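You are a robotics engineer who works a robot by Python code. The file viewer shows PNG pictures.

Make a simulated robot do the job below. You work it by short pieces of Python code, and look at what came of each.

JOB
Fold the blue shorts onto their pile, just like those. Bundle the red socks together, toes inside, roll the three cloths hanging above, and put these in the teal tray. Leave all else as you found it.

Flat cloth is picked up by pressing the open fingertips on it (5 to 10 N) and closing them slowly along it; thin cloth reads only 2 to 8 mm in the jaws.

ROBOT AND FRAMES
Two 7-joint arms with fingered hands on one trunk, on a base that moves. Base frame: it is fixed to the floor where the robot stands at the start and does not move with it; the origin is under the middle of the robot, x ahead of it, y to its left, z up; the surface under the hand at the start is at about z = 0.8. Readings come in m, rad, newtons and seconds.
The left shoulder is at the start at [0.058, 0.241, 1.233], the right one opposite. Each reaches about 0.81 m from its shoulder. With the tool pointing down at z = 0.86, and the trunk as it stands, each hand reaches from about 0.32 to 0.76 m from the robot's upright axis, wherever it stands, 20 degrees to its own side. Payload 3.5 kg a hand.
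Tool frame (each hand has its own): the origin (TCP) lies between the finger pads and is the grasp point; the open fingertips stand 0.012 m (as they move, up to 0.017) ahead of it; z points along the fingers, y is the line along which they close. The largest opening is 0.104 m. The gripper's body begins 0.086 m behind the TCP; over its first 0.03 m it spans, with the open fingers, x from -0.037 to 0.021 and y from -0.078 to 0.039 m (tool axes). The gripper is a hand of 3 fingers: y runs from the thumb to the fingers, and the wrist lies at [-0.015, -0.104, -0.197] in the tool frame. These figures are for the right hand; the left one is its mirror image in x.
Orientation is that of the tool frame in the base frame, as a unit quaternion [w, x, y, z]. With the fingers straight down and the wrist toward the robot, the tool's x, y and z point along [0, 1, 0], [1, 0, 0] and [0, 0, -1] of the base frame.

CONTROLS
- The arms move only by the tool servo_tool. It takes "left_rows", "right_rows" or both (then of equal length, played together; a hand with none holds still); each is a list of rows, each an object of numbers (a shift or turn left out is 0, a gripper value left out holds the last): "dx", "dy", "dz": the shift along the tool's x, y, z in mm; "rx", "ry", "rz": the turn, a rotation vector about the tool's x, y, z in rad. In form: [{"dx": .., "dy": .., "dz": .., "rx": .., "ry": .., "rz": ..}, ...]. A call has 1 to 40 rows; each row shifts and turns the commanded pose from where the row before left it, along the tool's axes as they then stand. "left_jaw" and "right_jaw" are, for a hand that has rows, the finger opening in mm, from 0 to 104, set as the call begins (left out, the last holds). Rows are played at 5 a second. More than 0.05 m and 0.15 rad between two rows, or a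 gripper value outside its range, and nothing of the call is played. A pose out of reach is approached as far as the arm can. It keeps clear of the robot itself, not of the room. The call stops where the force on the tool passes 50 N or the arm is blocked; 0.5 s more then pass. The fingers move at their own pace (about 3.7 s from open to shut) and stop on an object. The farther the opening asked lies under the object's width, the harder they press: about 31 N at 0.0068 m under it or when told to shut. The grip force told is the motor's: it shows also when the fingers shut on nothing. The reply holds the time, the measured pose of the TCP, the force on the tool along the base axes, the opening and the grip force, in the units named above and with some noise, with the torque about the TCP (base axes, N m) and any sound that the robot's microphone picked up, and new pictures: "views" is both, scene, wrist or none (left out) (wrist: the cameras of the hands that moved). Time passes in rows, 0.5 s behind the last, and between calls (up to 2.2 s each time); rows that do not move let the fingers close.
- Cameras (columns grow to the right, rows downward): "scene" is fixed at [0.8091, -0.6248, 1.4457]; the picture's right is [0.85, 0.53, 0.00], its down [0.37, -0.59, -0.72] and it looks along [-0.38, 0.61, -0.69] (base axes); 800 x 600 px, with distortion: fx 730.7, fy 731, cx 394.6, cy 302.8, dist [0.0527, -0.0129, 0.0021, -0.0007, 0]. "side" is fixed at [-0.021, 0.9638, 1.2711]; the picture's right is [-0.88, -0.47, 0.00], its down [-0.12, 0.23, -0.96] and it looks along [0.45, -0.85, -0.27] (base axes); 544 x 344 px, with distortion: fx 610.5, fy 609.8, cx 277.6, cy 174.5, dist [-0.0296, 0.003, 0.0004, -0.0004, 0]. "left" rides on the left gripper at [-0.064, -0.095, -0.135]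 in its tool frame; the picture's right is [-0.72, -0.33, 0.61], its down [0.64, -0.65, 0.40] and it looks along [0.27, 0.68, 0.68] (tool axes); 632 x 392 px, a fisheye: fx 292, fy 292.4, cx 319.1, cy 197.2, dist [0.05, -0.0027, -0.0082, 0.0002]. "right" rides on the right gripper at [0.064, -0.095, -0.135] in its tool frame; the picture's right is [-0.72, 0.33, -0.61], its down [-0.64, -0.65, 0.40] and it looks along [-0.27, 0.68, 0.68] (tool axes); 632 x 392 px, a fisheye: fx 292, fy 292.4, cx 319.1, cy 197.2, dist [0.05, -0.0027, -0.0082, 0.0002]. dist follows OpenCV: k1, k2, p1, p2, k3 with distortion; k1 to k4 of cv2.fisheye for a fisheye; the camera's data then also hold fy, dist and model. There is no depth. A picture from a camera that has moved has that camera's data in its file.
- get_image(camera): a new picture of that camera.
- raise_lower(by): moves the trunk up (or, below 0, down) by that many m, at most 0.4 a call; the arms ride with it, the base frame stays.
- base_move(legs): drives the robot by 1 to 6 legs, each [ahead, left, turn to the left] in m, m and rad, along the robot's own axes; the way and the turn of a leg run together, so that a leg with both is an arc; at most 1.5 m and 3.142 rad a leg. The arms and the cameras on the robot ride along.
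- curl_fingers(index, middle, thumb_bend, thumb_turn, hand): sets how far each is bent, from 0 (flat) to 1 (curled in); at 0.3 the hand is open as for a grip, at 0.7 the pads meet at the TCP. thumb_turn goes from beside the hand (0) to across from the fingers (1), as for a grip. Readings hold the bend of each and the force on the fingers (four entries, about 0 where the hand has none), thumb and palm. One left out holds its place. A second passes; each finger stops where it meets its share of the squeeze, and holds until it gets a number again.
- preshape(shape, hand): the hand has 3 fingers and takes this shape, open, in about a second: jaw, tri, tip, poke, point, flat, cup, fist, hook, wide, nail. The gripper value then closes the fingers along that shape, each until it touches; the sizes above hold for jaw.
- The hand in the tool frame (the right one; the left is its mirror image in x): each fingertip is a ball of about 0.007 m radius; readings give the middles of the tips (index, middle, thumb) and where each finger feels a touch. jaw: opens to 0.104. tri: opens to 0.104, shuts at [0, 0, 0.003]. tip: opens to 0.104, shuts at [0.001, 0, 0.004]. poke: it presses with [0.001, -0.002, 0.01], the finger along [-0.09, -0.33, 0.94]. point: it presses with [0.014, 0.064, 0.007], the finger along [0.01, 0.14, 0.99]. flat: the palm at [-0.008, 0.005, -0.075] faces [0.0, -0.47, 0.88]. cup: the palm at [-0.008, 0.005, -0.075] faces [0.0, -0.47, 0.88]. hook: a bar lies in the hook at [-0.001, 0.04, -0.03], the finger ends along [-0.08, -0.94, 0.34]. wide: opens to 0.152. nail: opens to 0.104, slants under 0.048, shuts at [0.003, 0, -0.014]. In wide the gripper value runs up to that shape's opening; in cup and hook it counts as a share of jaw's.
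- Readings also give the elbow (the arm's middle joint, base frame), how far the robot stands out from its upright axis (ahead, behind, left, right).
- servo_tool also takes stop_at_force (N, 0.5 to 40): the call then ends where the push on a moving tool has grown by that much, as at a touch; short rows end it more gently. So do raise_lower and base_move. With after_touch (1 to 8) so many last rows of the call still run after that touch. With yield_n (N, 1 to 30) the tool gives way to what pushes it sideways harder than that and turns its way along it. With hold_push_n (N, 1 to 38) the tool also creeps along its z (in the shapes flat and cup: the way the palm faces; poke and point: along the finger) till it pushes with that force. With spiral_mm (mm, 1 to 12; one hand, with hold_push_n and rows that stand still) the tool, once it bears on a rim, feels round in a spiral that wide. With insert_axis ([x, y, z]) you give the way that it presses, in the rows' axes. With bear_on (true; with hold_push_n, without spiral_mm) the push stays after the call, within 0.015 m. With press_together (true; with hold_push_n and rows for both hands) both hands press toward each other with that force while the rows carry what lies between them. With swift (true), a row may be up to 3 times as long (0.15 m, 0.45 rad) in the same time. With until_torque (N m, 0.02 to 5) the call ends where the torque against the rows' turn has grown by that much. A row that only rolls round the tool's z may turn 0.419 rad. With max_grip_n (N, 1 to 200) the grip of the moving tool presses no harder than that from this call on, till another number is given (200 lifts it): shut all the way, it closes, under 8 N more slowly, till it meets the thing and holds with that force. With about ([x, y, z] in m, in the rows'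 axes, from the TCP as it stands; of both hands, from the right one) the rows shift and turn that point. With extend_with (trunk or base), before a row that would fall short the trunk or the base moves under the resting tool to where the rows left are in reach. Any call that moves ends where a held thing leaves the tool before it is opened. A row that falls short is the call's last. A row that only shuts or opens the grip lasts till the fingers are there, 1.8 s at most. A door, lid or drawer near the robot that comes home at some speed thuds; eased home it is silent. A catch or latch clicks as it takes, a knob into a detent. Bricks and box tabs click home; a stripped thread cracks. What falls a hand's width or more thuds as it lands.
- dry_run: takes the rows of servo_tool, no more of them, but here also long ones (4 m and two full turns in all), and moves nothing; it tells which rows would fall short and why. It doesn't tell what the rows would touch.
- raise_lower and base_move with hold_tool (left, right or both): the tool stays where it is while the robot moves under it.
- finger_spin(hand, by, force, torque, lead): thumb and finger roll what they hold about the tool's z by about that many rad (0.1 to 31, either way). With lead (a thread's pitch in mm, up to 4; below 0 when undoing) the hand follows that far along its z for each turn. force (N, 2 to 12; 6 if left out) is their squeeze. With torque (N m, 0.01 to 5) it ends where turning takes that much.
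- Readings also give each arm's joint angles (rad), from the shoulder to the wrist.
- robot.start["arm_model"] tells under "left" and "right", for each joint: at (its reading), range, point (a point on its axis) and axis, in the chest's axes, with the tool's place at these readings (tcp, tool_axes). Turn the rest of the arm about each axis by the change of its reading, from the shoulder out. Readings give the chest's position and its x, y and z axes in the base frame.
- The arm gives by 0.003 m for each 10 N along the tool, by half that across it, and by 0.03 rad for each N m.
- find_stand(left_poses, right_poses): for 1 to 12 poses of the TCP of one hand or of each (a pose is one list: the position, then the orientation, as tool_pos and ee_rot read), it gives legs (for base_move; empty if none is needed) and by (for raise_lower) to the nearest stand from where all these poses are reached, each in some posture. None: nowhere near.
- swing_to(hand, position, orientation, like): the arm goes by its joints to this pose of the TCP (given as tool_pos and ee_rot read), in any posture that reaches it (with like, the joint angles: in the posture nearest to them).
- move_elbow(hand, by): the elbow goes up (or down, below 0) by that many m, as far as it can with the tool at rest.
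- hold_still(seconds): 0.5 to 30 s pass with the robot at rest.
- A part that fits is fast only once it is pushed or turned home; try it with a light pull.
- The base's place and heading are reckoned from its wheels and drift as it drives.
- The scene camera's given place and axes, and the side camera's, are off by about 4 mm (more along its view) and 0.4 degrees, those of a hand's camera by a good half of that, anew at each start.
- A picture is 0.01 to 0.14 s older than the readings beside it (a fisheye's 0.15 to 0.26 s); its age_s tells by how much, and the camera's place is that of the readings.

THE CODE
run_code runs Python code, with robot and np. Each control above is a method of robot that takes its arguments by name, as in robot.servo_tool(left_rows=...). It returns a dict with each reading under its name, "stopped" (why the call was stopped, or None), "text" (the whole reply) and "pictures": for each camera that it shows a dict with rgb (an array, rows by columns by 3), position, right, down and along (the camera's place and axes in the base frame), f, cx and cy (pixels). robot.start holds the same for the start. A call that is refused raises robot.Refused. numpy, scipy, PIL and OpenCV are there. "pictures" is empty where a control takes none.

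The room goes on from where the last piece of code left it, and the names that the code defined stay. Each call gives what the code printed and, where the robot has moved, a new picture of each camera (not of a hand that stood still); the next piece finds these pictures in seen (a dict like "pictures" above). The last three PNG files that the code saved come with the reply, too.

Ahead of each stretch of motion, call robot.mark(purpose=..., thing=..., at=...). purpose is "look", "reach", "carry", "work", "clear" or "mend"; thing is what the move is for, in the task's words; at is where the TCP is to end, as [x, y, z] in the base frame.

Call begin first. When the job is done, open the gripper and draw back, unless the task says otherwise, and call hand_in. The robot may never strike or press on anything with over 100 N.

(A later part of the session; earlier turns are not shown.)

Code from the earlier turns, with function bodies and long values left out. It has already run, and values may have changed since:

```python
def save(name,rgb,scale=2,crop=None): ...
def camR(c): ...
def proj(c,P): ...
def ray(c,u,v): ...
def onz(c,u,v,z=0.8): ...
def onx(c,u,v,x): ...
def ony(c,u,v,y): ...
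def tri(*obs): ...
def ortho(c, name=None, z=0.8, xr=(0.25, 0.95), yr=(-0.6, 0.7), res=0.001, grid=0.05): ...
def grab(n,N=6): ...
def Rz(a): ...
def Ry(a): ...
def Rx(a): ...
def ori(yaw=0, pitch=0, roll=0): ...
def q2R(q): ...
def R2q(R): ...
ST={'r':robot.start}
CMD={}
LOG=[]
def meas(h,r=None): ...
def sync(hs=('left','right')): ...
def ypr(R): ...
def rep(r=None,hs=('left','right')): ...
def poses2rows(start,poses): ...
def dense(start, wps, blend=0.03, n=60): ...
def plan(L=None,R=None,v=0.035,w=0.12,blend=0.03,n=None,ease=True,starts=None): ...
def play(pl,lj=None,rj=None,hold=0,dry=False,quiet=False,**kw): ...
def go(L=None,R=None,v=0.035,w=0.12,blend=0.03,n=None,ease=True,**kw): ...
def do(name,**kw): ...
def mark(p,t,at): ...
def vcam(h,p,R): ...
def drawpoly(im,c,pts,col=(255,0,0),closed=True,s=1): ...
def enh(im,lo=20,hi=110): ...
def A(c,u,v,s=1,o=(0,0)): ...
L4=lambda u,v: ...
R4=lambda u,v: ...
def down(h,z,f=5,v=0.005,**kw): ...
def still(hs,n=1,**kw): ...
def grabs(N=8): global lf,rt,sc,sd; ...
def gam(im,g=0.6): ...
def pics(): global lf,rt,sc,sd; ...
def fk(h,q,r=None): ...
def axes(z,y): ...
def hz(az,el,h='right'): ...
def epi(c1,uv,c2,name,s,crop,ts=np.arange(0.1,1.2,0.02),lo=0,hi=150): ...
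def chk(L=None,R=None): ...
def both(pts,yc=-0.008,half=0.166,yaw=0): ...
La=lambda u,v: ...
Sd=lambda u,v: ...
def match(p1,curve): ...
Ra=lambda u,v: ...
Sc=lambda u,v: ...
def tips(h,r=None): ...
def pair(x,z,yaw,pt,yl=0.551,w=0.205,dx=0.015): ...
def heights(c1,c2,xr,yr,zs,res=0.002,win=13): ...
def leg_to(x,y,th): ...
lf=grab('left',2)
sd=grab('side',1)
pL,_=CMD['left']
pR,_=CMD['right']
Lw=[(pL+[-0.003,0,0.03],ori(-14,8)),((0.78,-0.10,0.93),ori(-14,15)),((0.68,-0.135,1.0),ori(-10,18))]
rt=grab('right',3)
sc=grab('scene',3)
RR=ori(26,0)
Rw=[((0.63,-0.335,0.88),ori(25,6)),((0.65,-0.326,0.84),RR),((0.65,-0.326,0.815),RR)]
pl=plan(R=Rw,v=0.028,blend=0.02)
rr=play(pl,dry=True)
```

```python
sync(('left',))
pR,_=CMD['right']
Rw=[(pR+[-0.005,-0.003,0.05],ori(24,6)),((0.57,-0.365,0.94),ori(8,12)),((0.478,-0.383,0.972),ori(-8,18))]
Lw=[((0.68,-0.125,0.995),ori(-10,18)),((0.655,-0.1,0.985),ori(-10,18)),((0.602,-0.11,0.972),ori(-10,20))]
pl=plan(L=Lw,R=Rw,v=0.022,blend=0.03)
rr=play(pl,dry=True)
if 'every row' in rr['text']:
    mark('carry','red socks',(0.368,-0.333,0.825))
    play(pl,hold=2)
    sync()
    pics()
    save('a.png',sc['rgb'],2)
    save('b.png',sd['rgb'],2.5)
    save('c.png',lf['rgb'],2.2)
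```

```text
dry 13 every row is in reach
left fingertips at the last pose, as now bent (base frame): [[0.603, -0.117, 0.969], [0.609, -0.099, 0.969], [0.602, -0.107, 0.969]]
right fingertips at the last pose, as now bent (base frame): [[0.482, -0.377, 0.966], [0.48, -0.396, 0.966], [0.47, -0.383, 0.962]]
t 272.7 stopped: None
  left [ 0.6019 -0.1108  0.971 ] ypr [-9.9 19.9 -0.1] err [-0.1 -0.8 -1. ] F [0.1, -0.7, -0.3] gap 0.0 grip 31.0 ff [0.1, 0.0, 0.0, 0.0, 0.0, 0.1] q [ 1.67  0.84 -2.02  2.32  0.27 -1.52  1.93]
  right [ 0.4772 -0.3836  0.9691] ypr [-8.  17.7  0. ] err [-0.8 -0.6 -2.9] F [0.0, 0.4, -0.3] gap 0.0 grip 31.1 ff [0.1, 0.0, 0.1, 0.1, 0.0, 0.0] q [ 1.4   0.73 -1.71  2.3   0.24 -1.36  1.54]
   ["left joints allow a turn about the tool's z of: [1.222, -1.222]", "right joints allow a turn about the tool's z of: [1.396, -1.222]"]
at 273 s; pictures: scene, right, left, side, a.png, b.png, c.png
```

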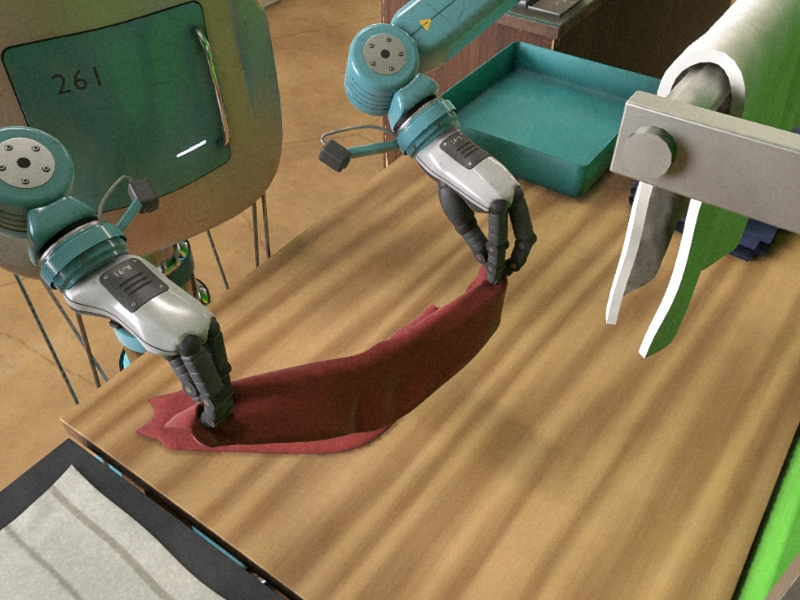

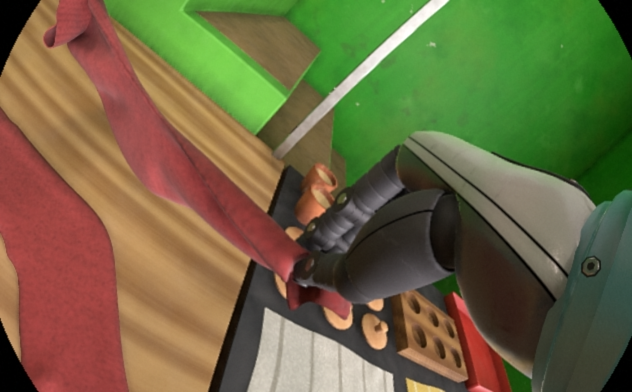

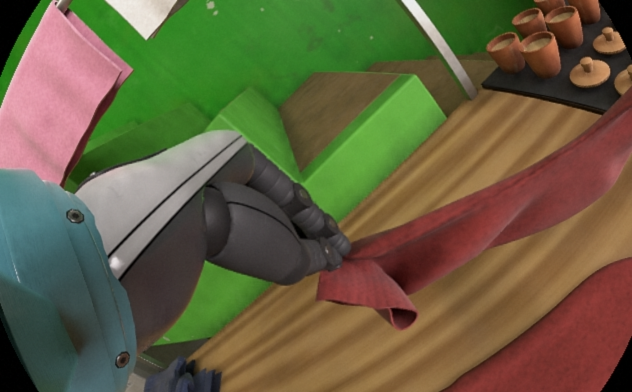

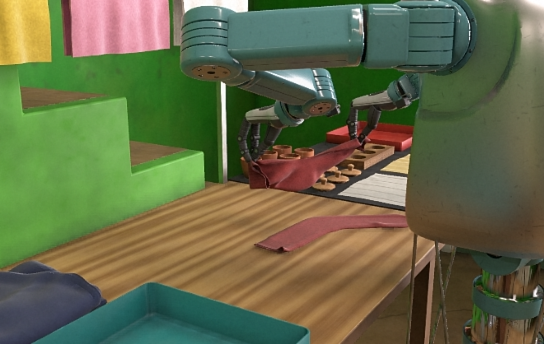

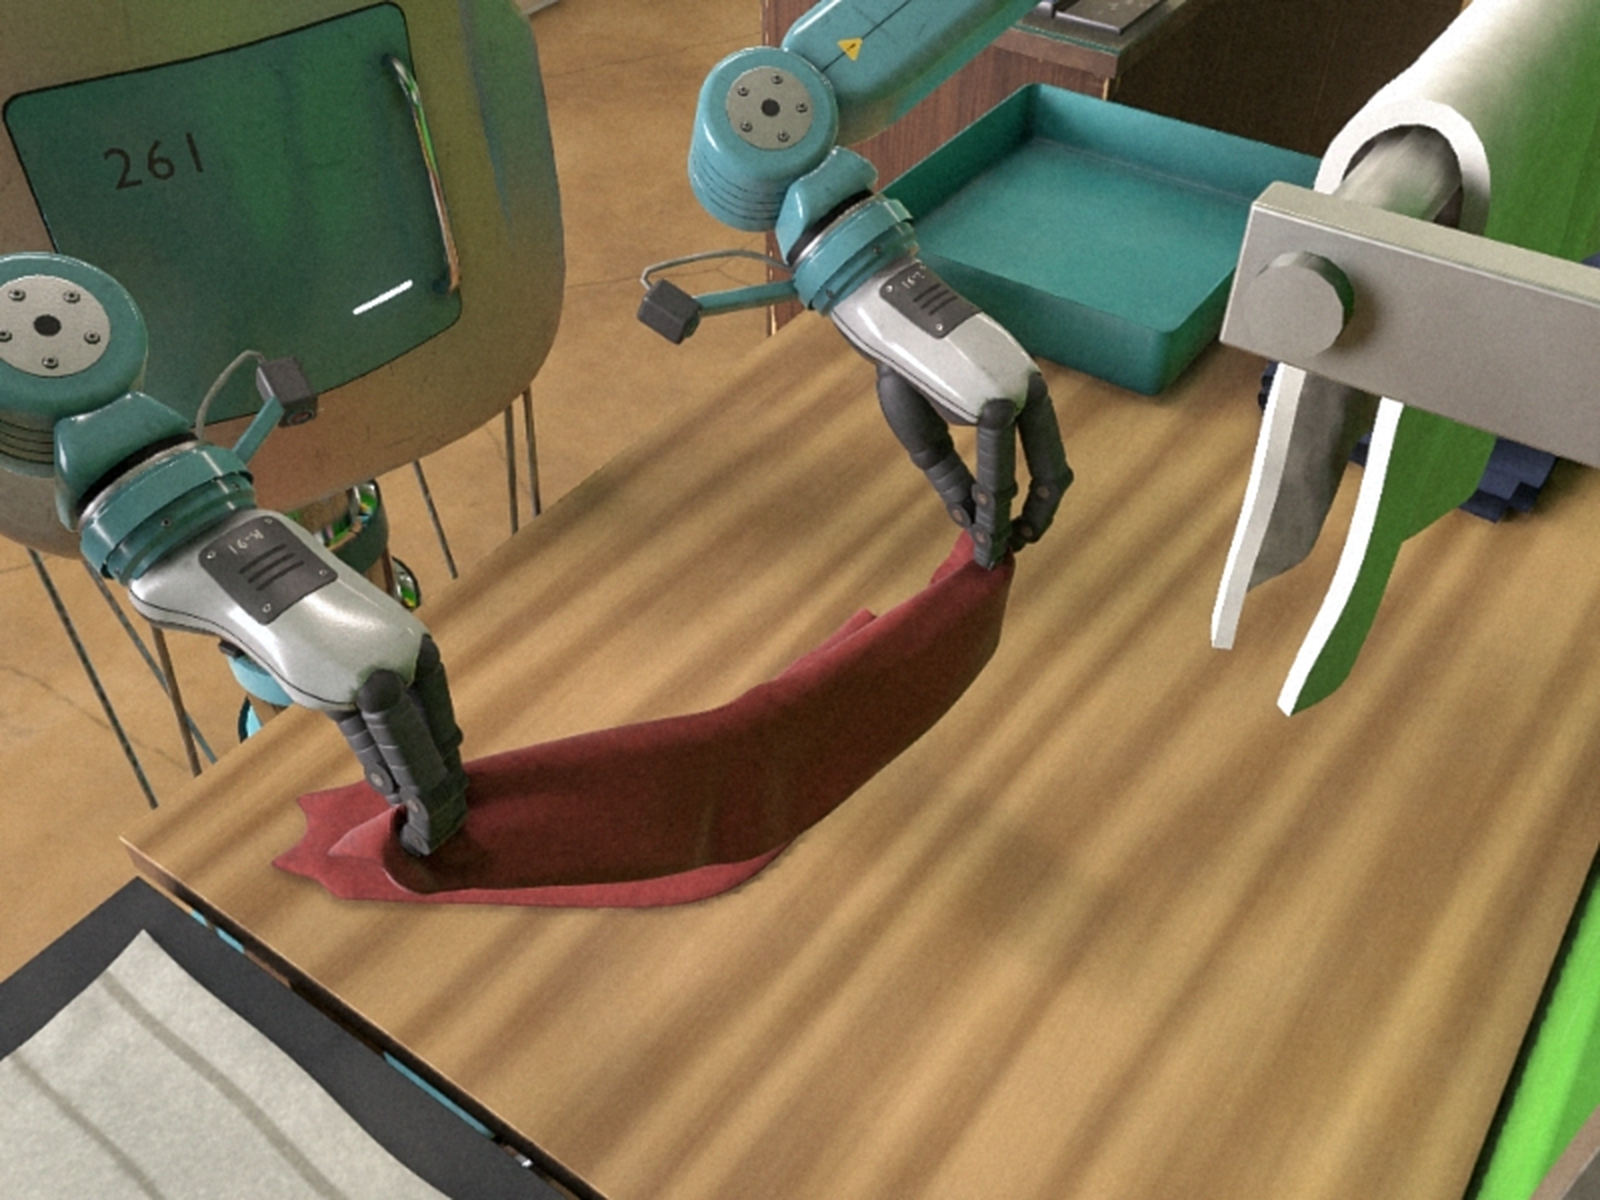

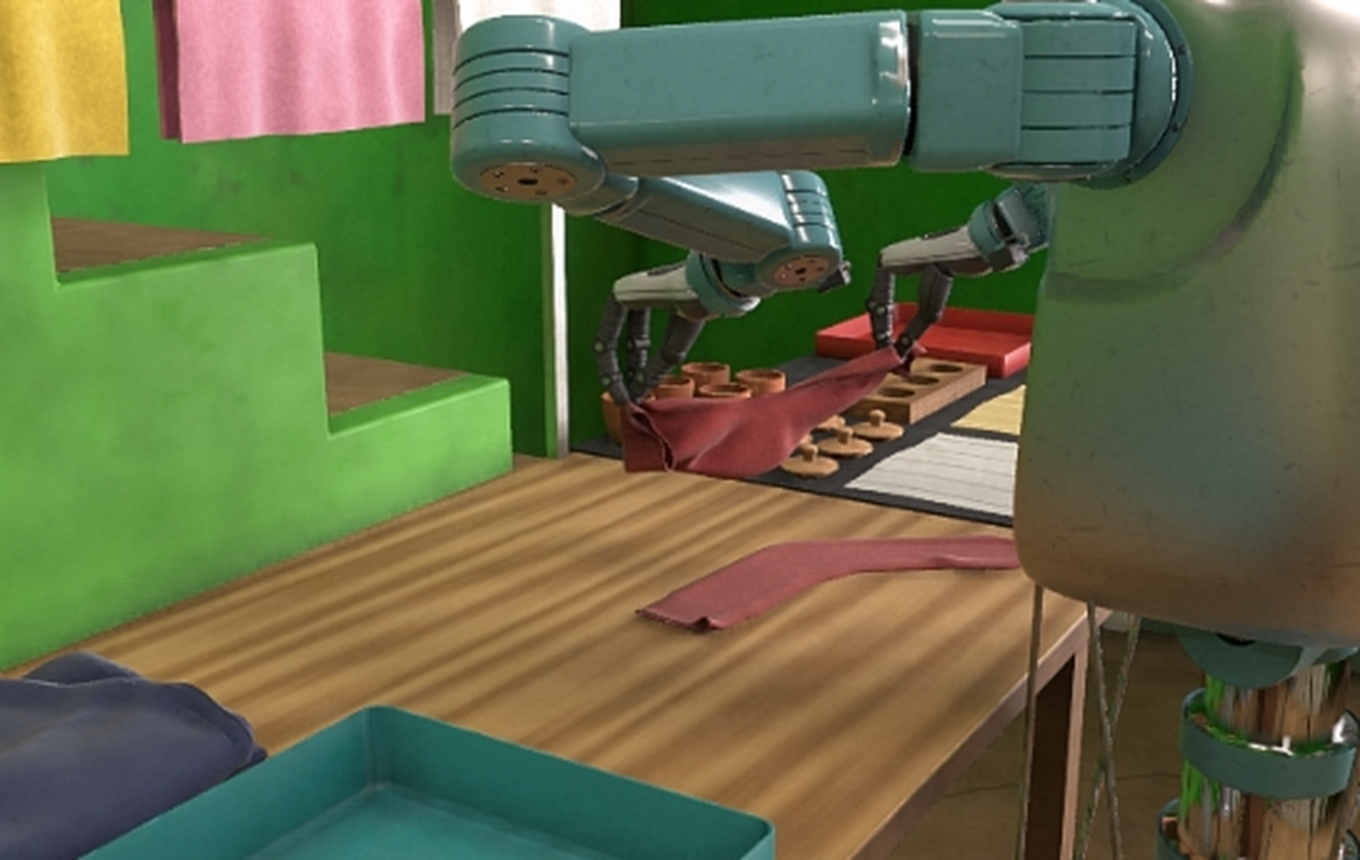

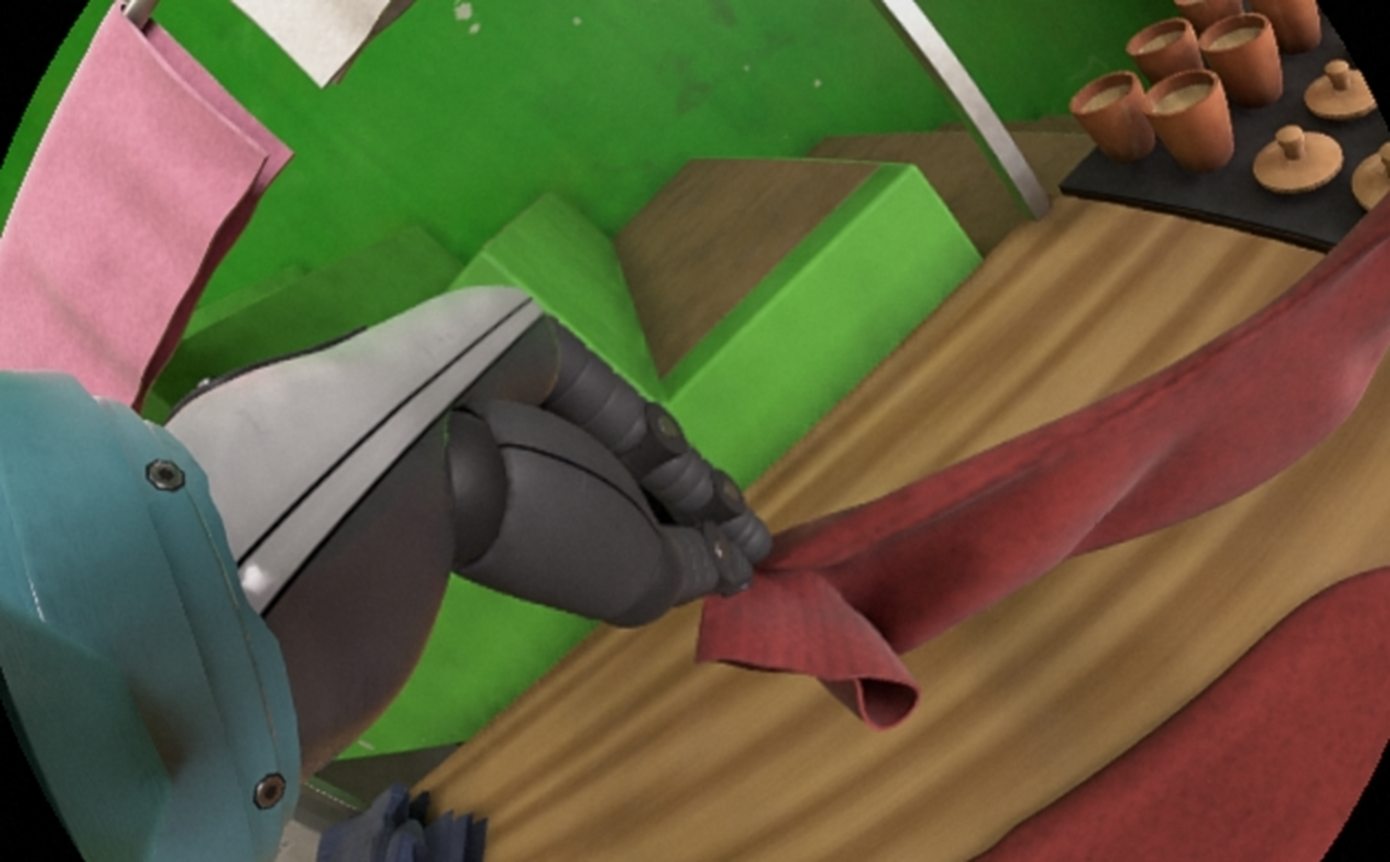

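```python
print('heel',tri((sd,735/2.5,477/2.5),(rt,152,193)),tri((sc,775/2,848/2),(rt,152,193)))
print('cuff A',tri((lf,698/2.2,660/2.2),(sd,627/2.5,470/2.5)))
print('cuff B',tri((lf,880/2.2,727/2.2),(sd,668/2.5,468/2.5)),tri((lf,880/2.2,727/2.2),(rt,50,45)))
save('a.png',enh(rt['rgb'],0,190),4,(0,0,380,340))
save('b.png',enh(sd['rgb'],0,190),10,(240,125,380,200))
ortho(rt,'o1.png',z=0.803,xr=(0.27,0.62),yr=(-0.42,0.0),res=0.0005,grid=0.05)
```

```text
heel (array([ 0.5826, -0.2772,  0.8432]), [0.0114, 0.0114]) (array([ 0.5661, -0.2687,  0.8542]), [0.0132, 0.0132])
cuff A (array([ 0.604 , -0.0759,  0.9256]), [0.0195, 0.0195])
cuff B (array([ 0.5713, -0.1065,  0.9084]), [0.0019, 0.0019]) (array([ 0.5816, -0.1031,  0.8981]), [0.0006, 0.0006])
at 273 s; pictures: a.png, b.png, o1.png
```

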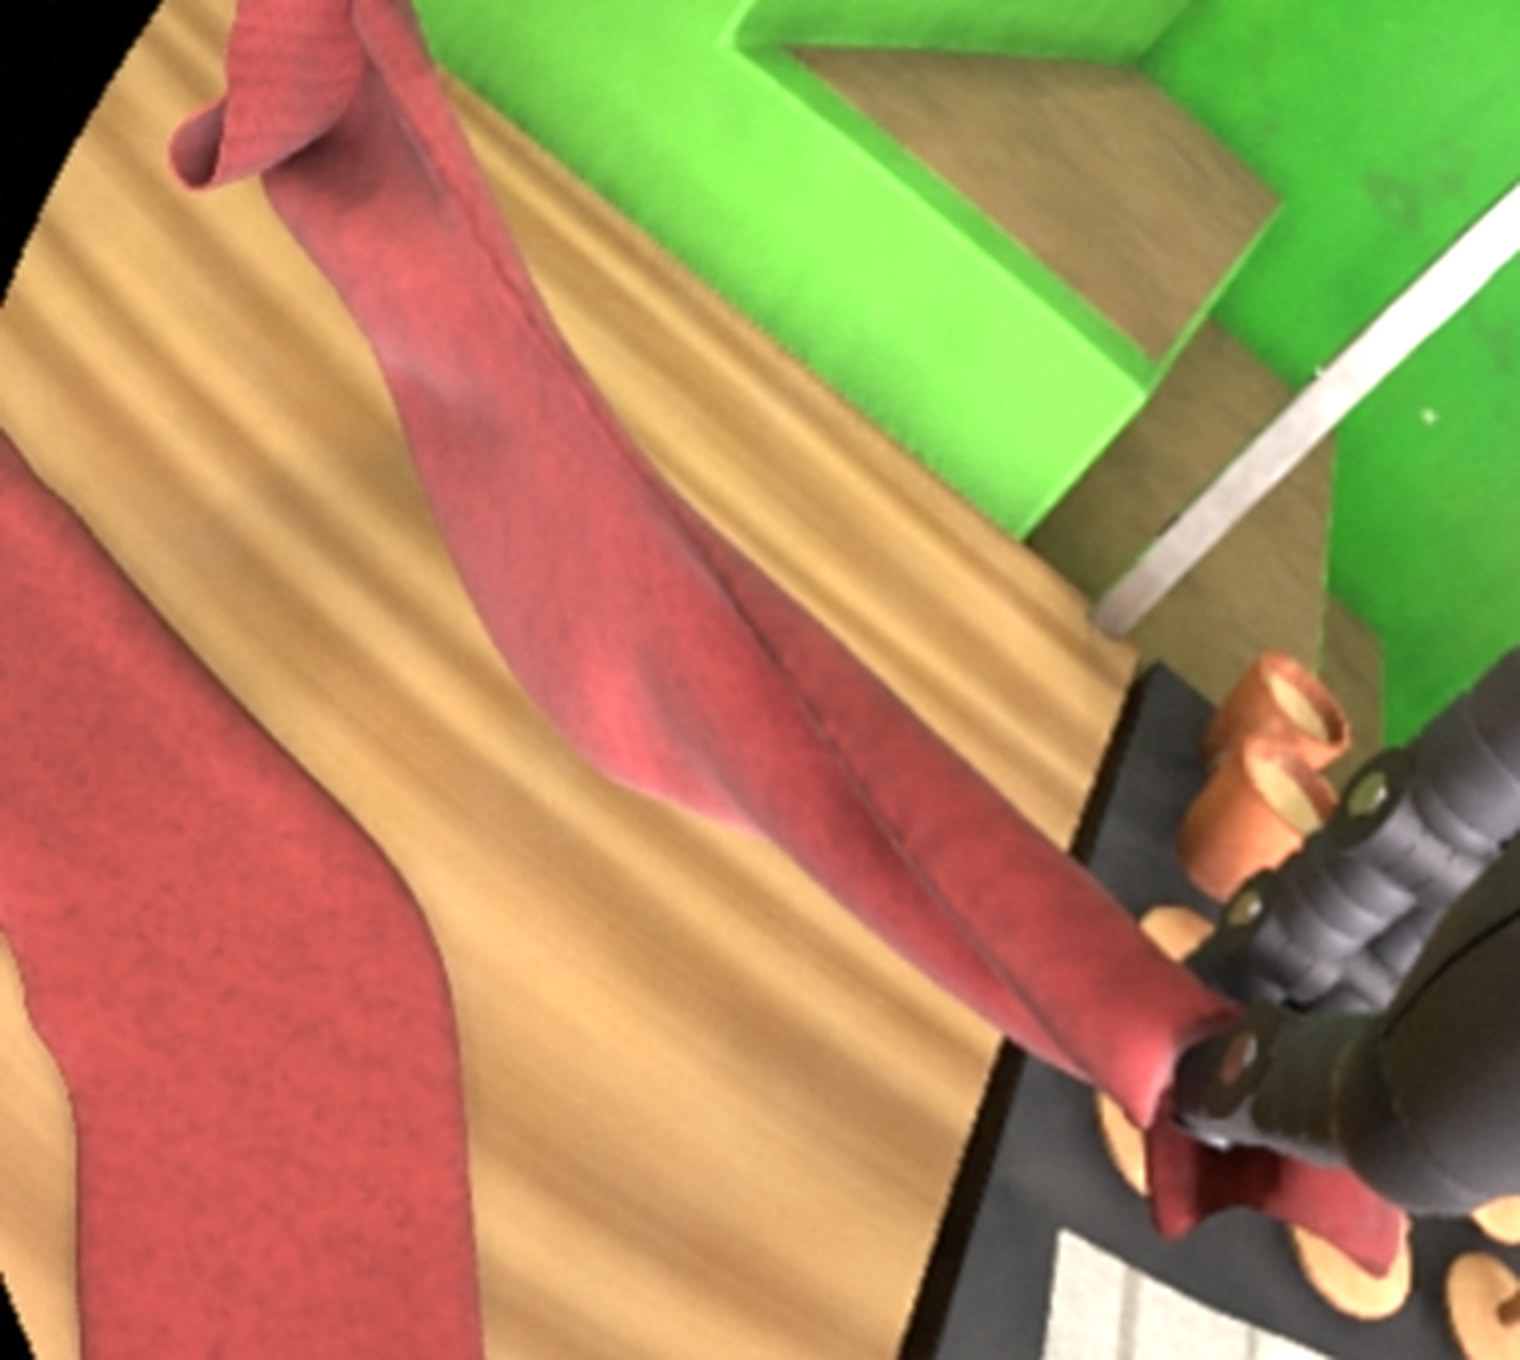

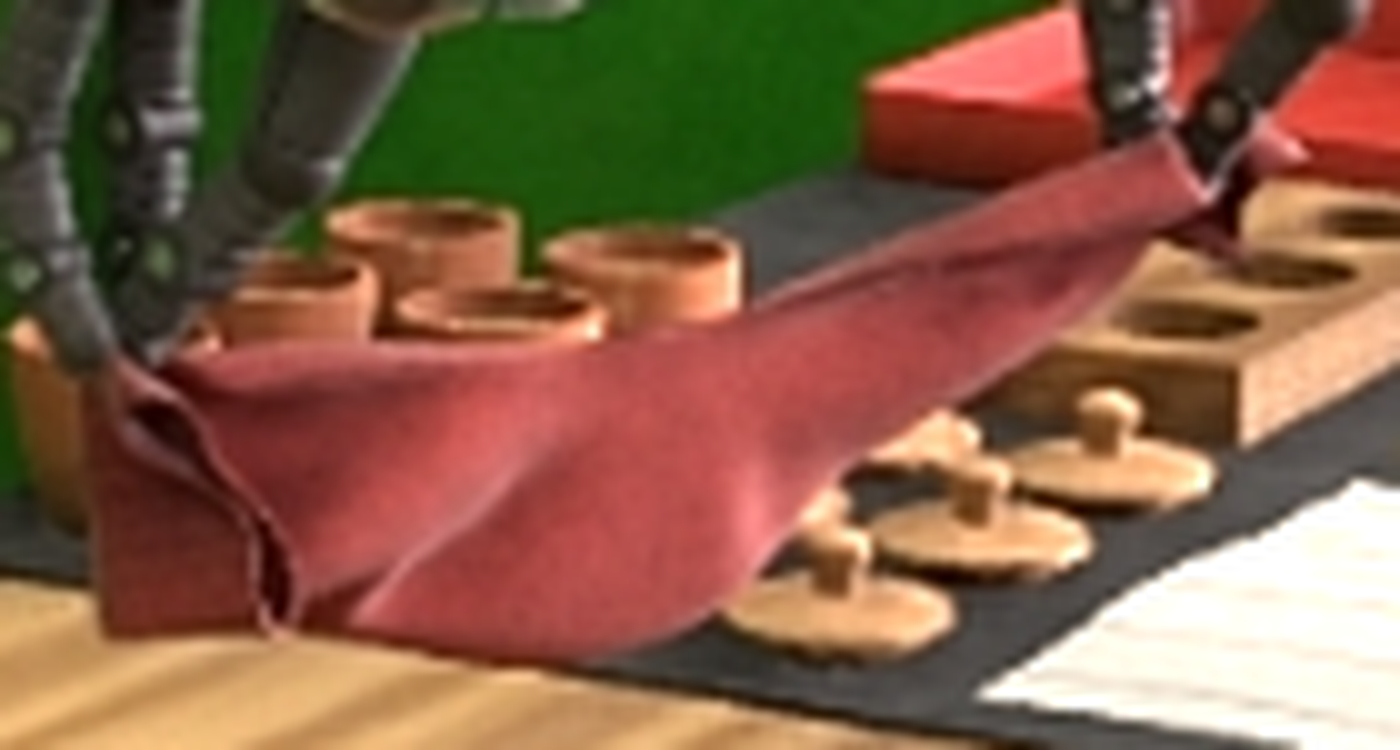

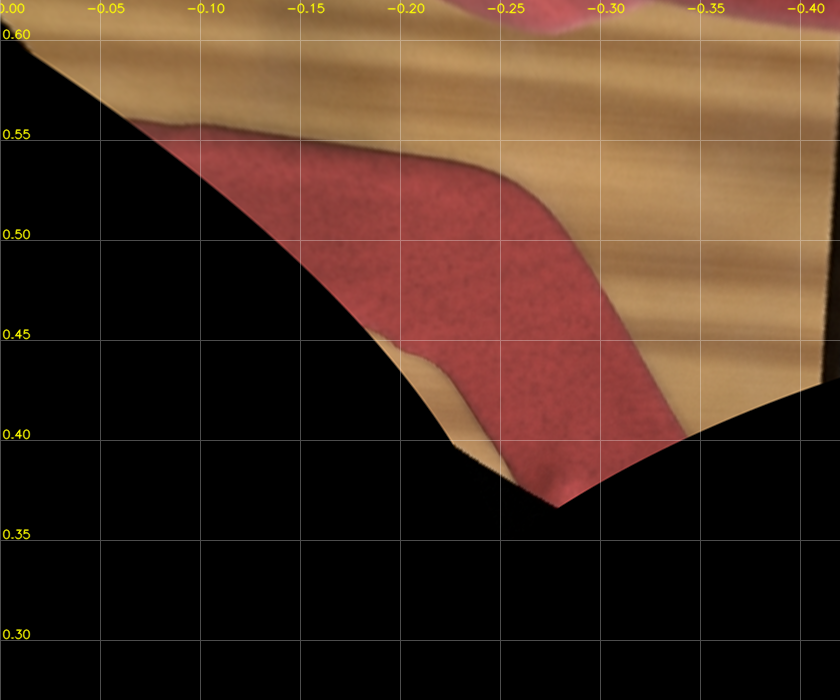

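```python
Rw=[((0.474,-0.381,0.908),ori(-5,16)),((0.43,-0.36,0.868),ori(2,13)),((0.372,-0.333,0.822),ori(10,8))]
Lw=[((0.598,-0.108,0.908),ori(-30,18)),((0.552,-0.087,0.868),ori(-42,16)),((0.492,-0.061,0.822),ori(-48,14))]
pl=plan(L=Lw,R=Rw,v=0.014,blend=0.01)
rr=play(pl,dry=True)
if 'every row' in rr['text']:
    play(pl)
    pics()
    save('a.png',sc['rgb'],3,(100,200,600,520))
    save('b.png',rt['rgb'],2.2)
    save('c.png',lf['rgb'],2.2)
```

```text
dry 16 every row is in reach
left fingertips at the last pose, as now bent (base frame): [[0.49, -0.066, 0.819], [0.505, -0.055, 0.819], [0.495, -0.057, 0.819]]
right fingertips at the last pose, as now bent (base frame): [[0.375, -0.325, 0.818], [0.379, -0.342, 0.818], [0.364, -0.335, 0.817]]
t 276.8 stopped: None
  left [ 0.4931 -0.0609  0.8218] ypr [-48.   13.9  -0. ] err [ 1.1  0.1 -0.2] F [0.6, -0.3, 0.2] gap 0.0 grip 31.4 ff [0.0, 0.1, 0.0, 0.0, 0.0, 0.0] q [ 1.24  1.17 -2.16  2.23 -0.46 -0.74  1.73]
  right [ 0.3725 -0.3325  0.8214] ypr [ 9.6  8.1 -0. ] err [ 0.5  0.5 -0.6] F [0.3, -0.2, 1.1] gap 0.0 grip 30.8 ff [0.0, 0.0, 0.0, 0.0, 0.0, 0.0] q [ 1.13  0.74 -1.96  2.24 -0.08 -1.1   1.49]
   ["left joints allow a turn about the tool's z of: [5.061, -1.92]", "right joints allow a turn about the tool's z of: [1.047, -5.585]"]
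at 277 s; pictures: scene, right, left, side, a.png, b.png, c.png
```

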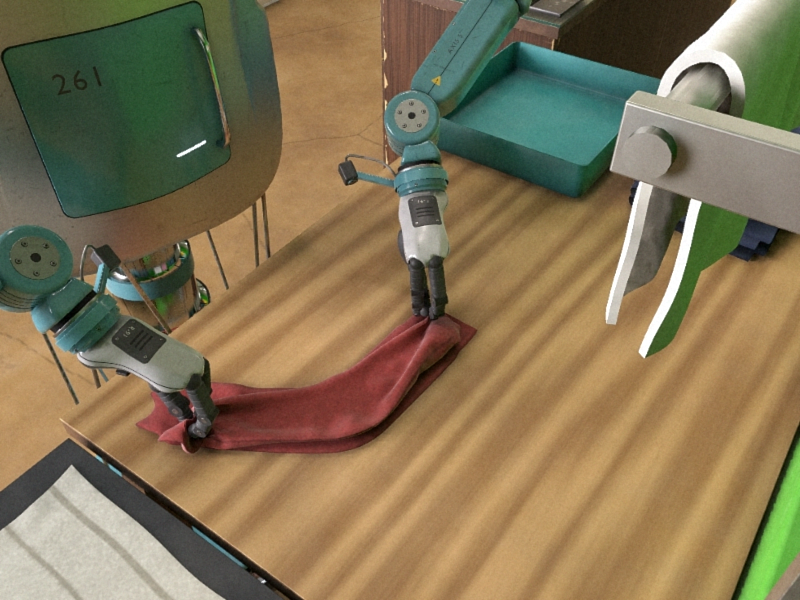

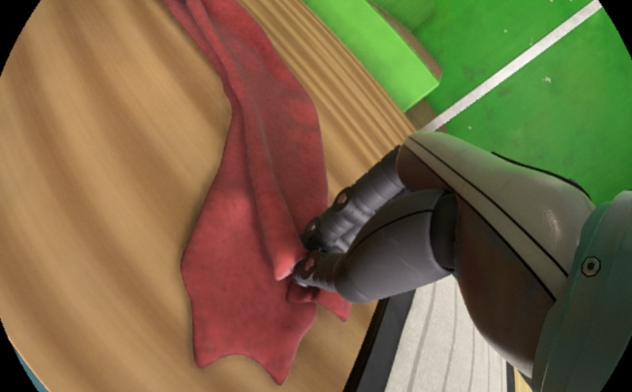

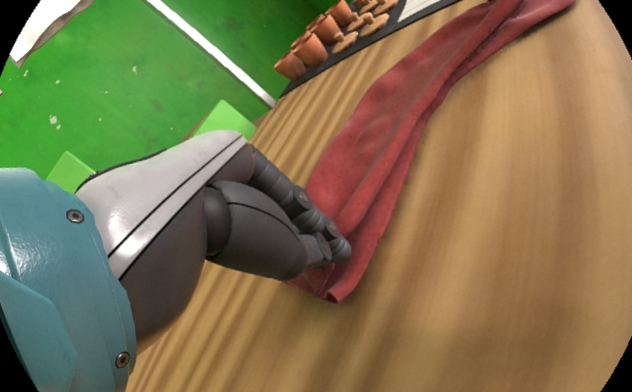

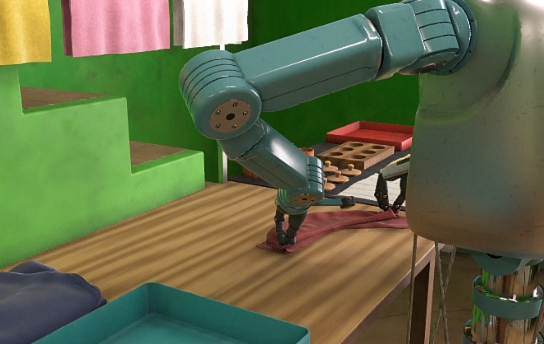

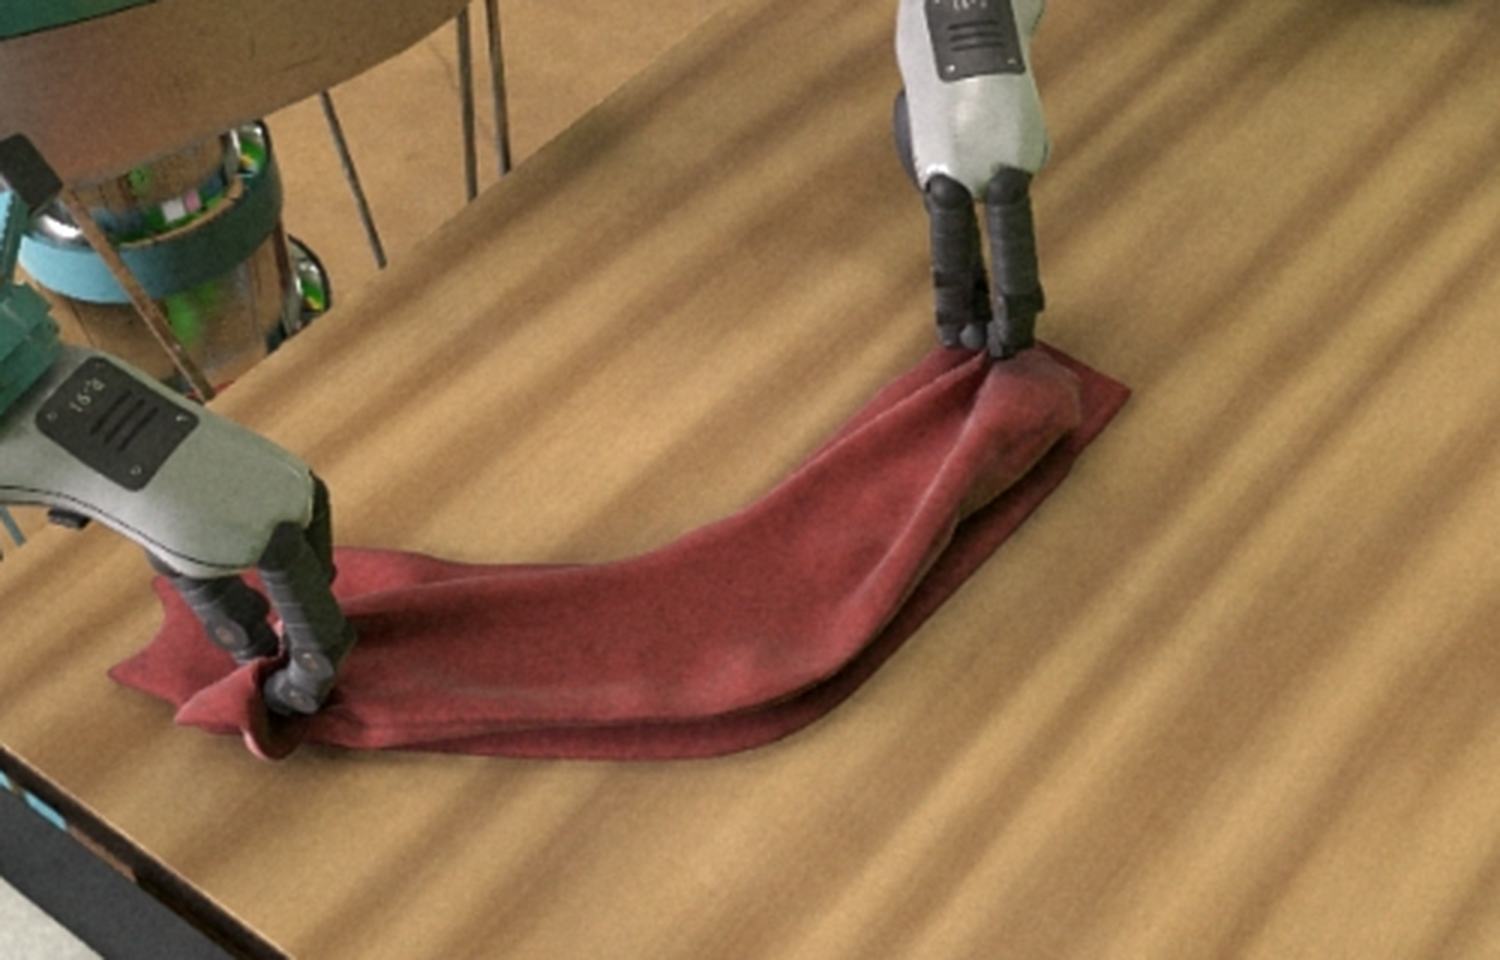

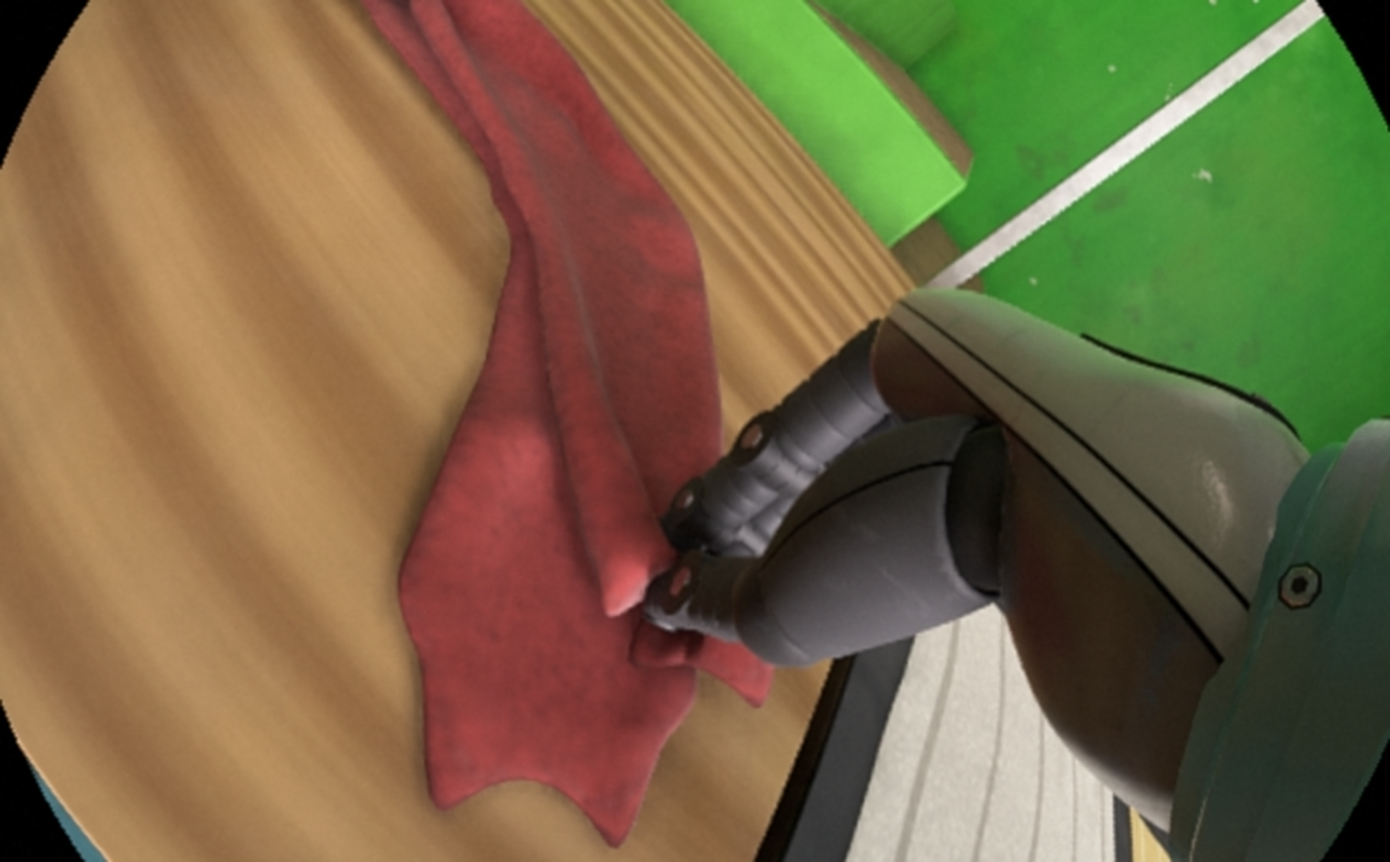

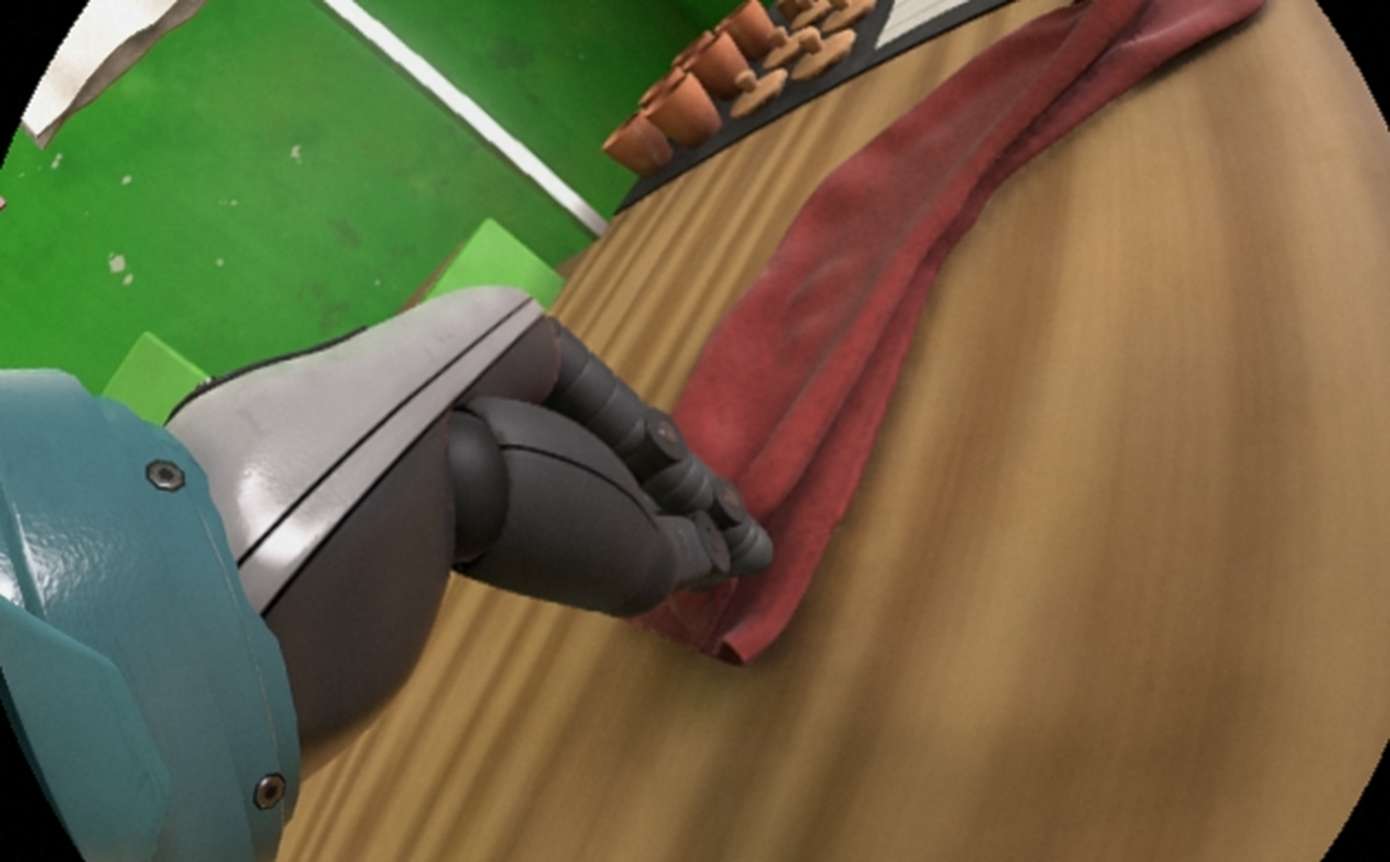

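```python
mark('clear','red socks',(0.345,-0.338,0.85))
pL,RL=CMD['left'];pR,RR=CMD['right']
go(L=[(pL,RL)],R=[((0.368,-0.332,0.8165),ori(12,4))],n=1,ease=False,quiet=True)
go(L=[(pL+[0,0,0.004],RL)],R=[((0.347,-0.336,0.8165),ori(14,3))],n=8,ease=False,lj=30,rj=44,quiet=True)
Lw=[(pL+[0,0,0.04],RL),((0.53,-0.04,0.93),ori(-75,14))]
Rw=[((0.347,-0.337,0.84),ori(18,3)),((0.349,-0.337,0.852),ori(29,1))]
pl=plan(L=Lw,R=Rw,v=0.03,blend=0.01)
rr=play(pl,dry=True)
if 'every row' in rr['text']:
    play(pl)
    pics()
    save('a.png',sc['rgb'],3,(100,200,600,520))
    save('b.png',rt['rgb'],2.2)
    ortho(lf,'o1.png',z=0.805,xr=(0.27,0.62),yr=(-0.42,0.0),res=0.0005,grid=0.05)
```

```text
dry 7 every row is in reach
left fingertips at the last pose, as now bent (base frame): [[0.531, -0.062, 0.931], [0.547, -0.058, 0.932], [0.525, -0.018, 0.922]]
right fingertips at the last pose, as now bent (base frame): [[0.362, -0.322, 0.849], [0.371, -0.337, 0.849], [0.338, -0.341, 0.85]]
t 280.7 stopped: stopped in row 3 (right hand): the held thing left the tool; the commanded pose is now the measured one
  left [ 0.4982 -0.0571  0.8708] ypr [-51.8  13.9   0.1] err [-31.8 -17.1 -59.2] F [0.3, -0.2, 0.1] gap 0.0307 grip 0.0 ff [0.0, 0.1, 0.0, 0.0, 0.0, 0.1] q [ 1.41  1.3  -2.17  2.34 -0.25 -0.62  1.52]
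  right [ 0.3477 -0.3363  0.8414] ypr [19.4  3.1 -0. ] err [ -1.3   0.7 -10.6] F [-0.6, -0.3, -0.2] gap 0.0422 grip 0.0 ff [0.0, 0.1, 0.0, 0.0, 0.0, 0.0] q [ 1.29  0.81 -2.05  2.34  0.1  -0.98  1.34]
   ["left joints allow a turn about the tool's z of: [0.524, -1.92]", "right joints allow a turn about the tool's z of: [1.745, -0.873]", 'stopped in row 3 (right hand): the held thing left the tool; the commanded pose is now the measured one']
at 281 s; pictures: scene, right, left, side, a.png, b.png, o1.png
```

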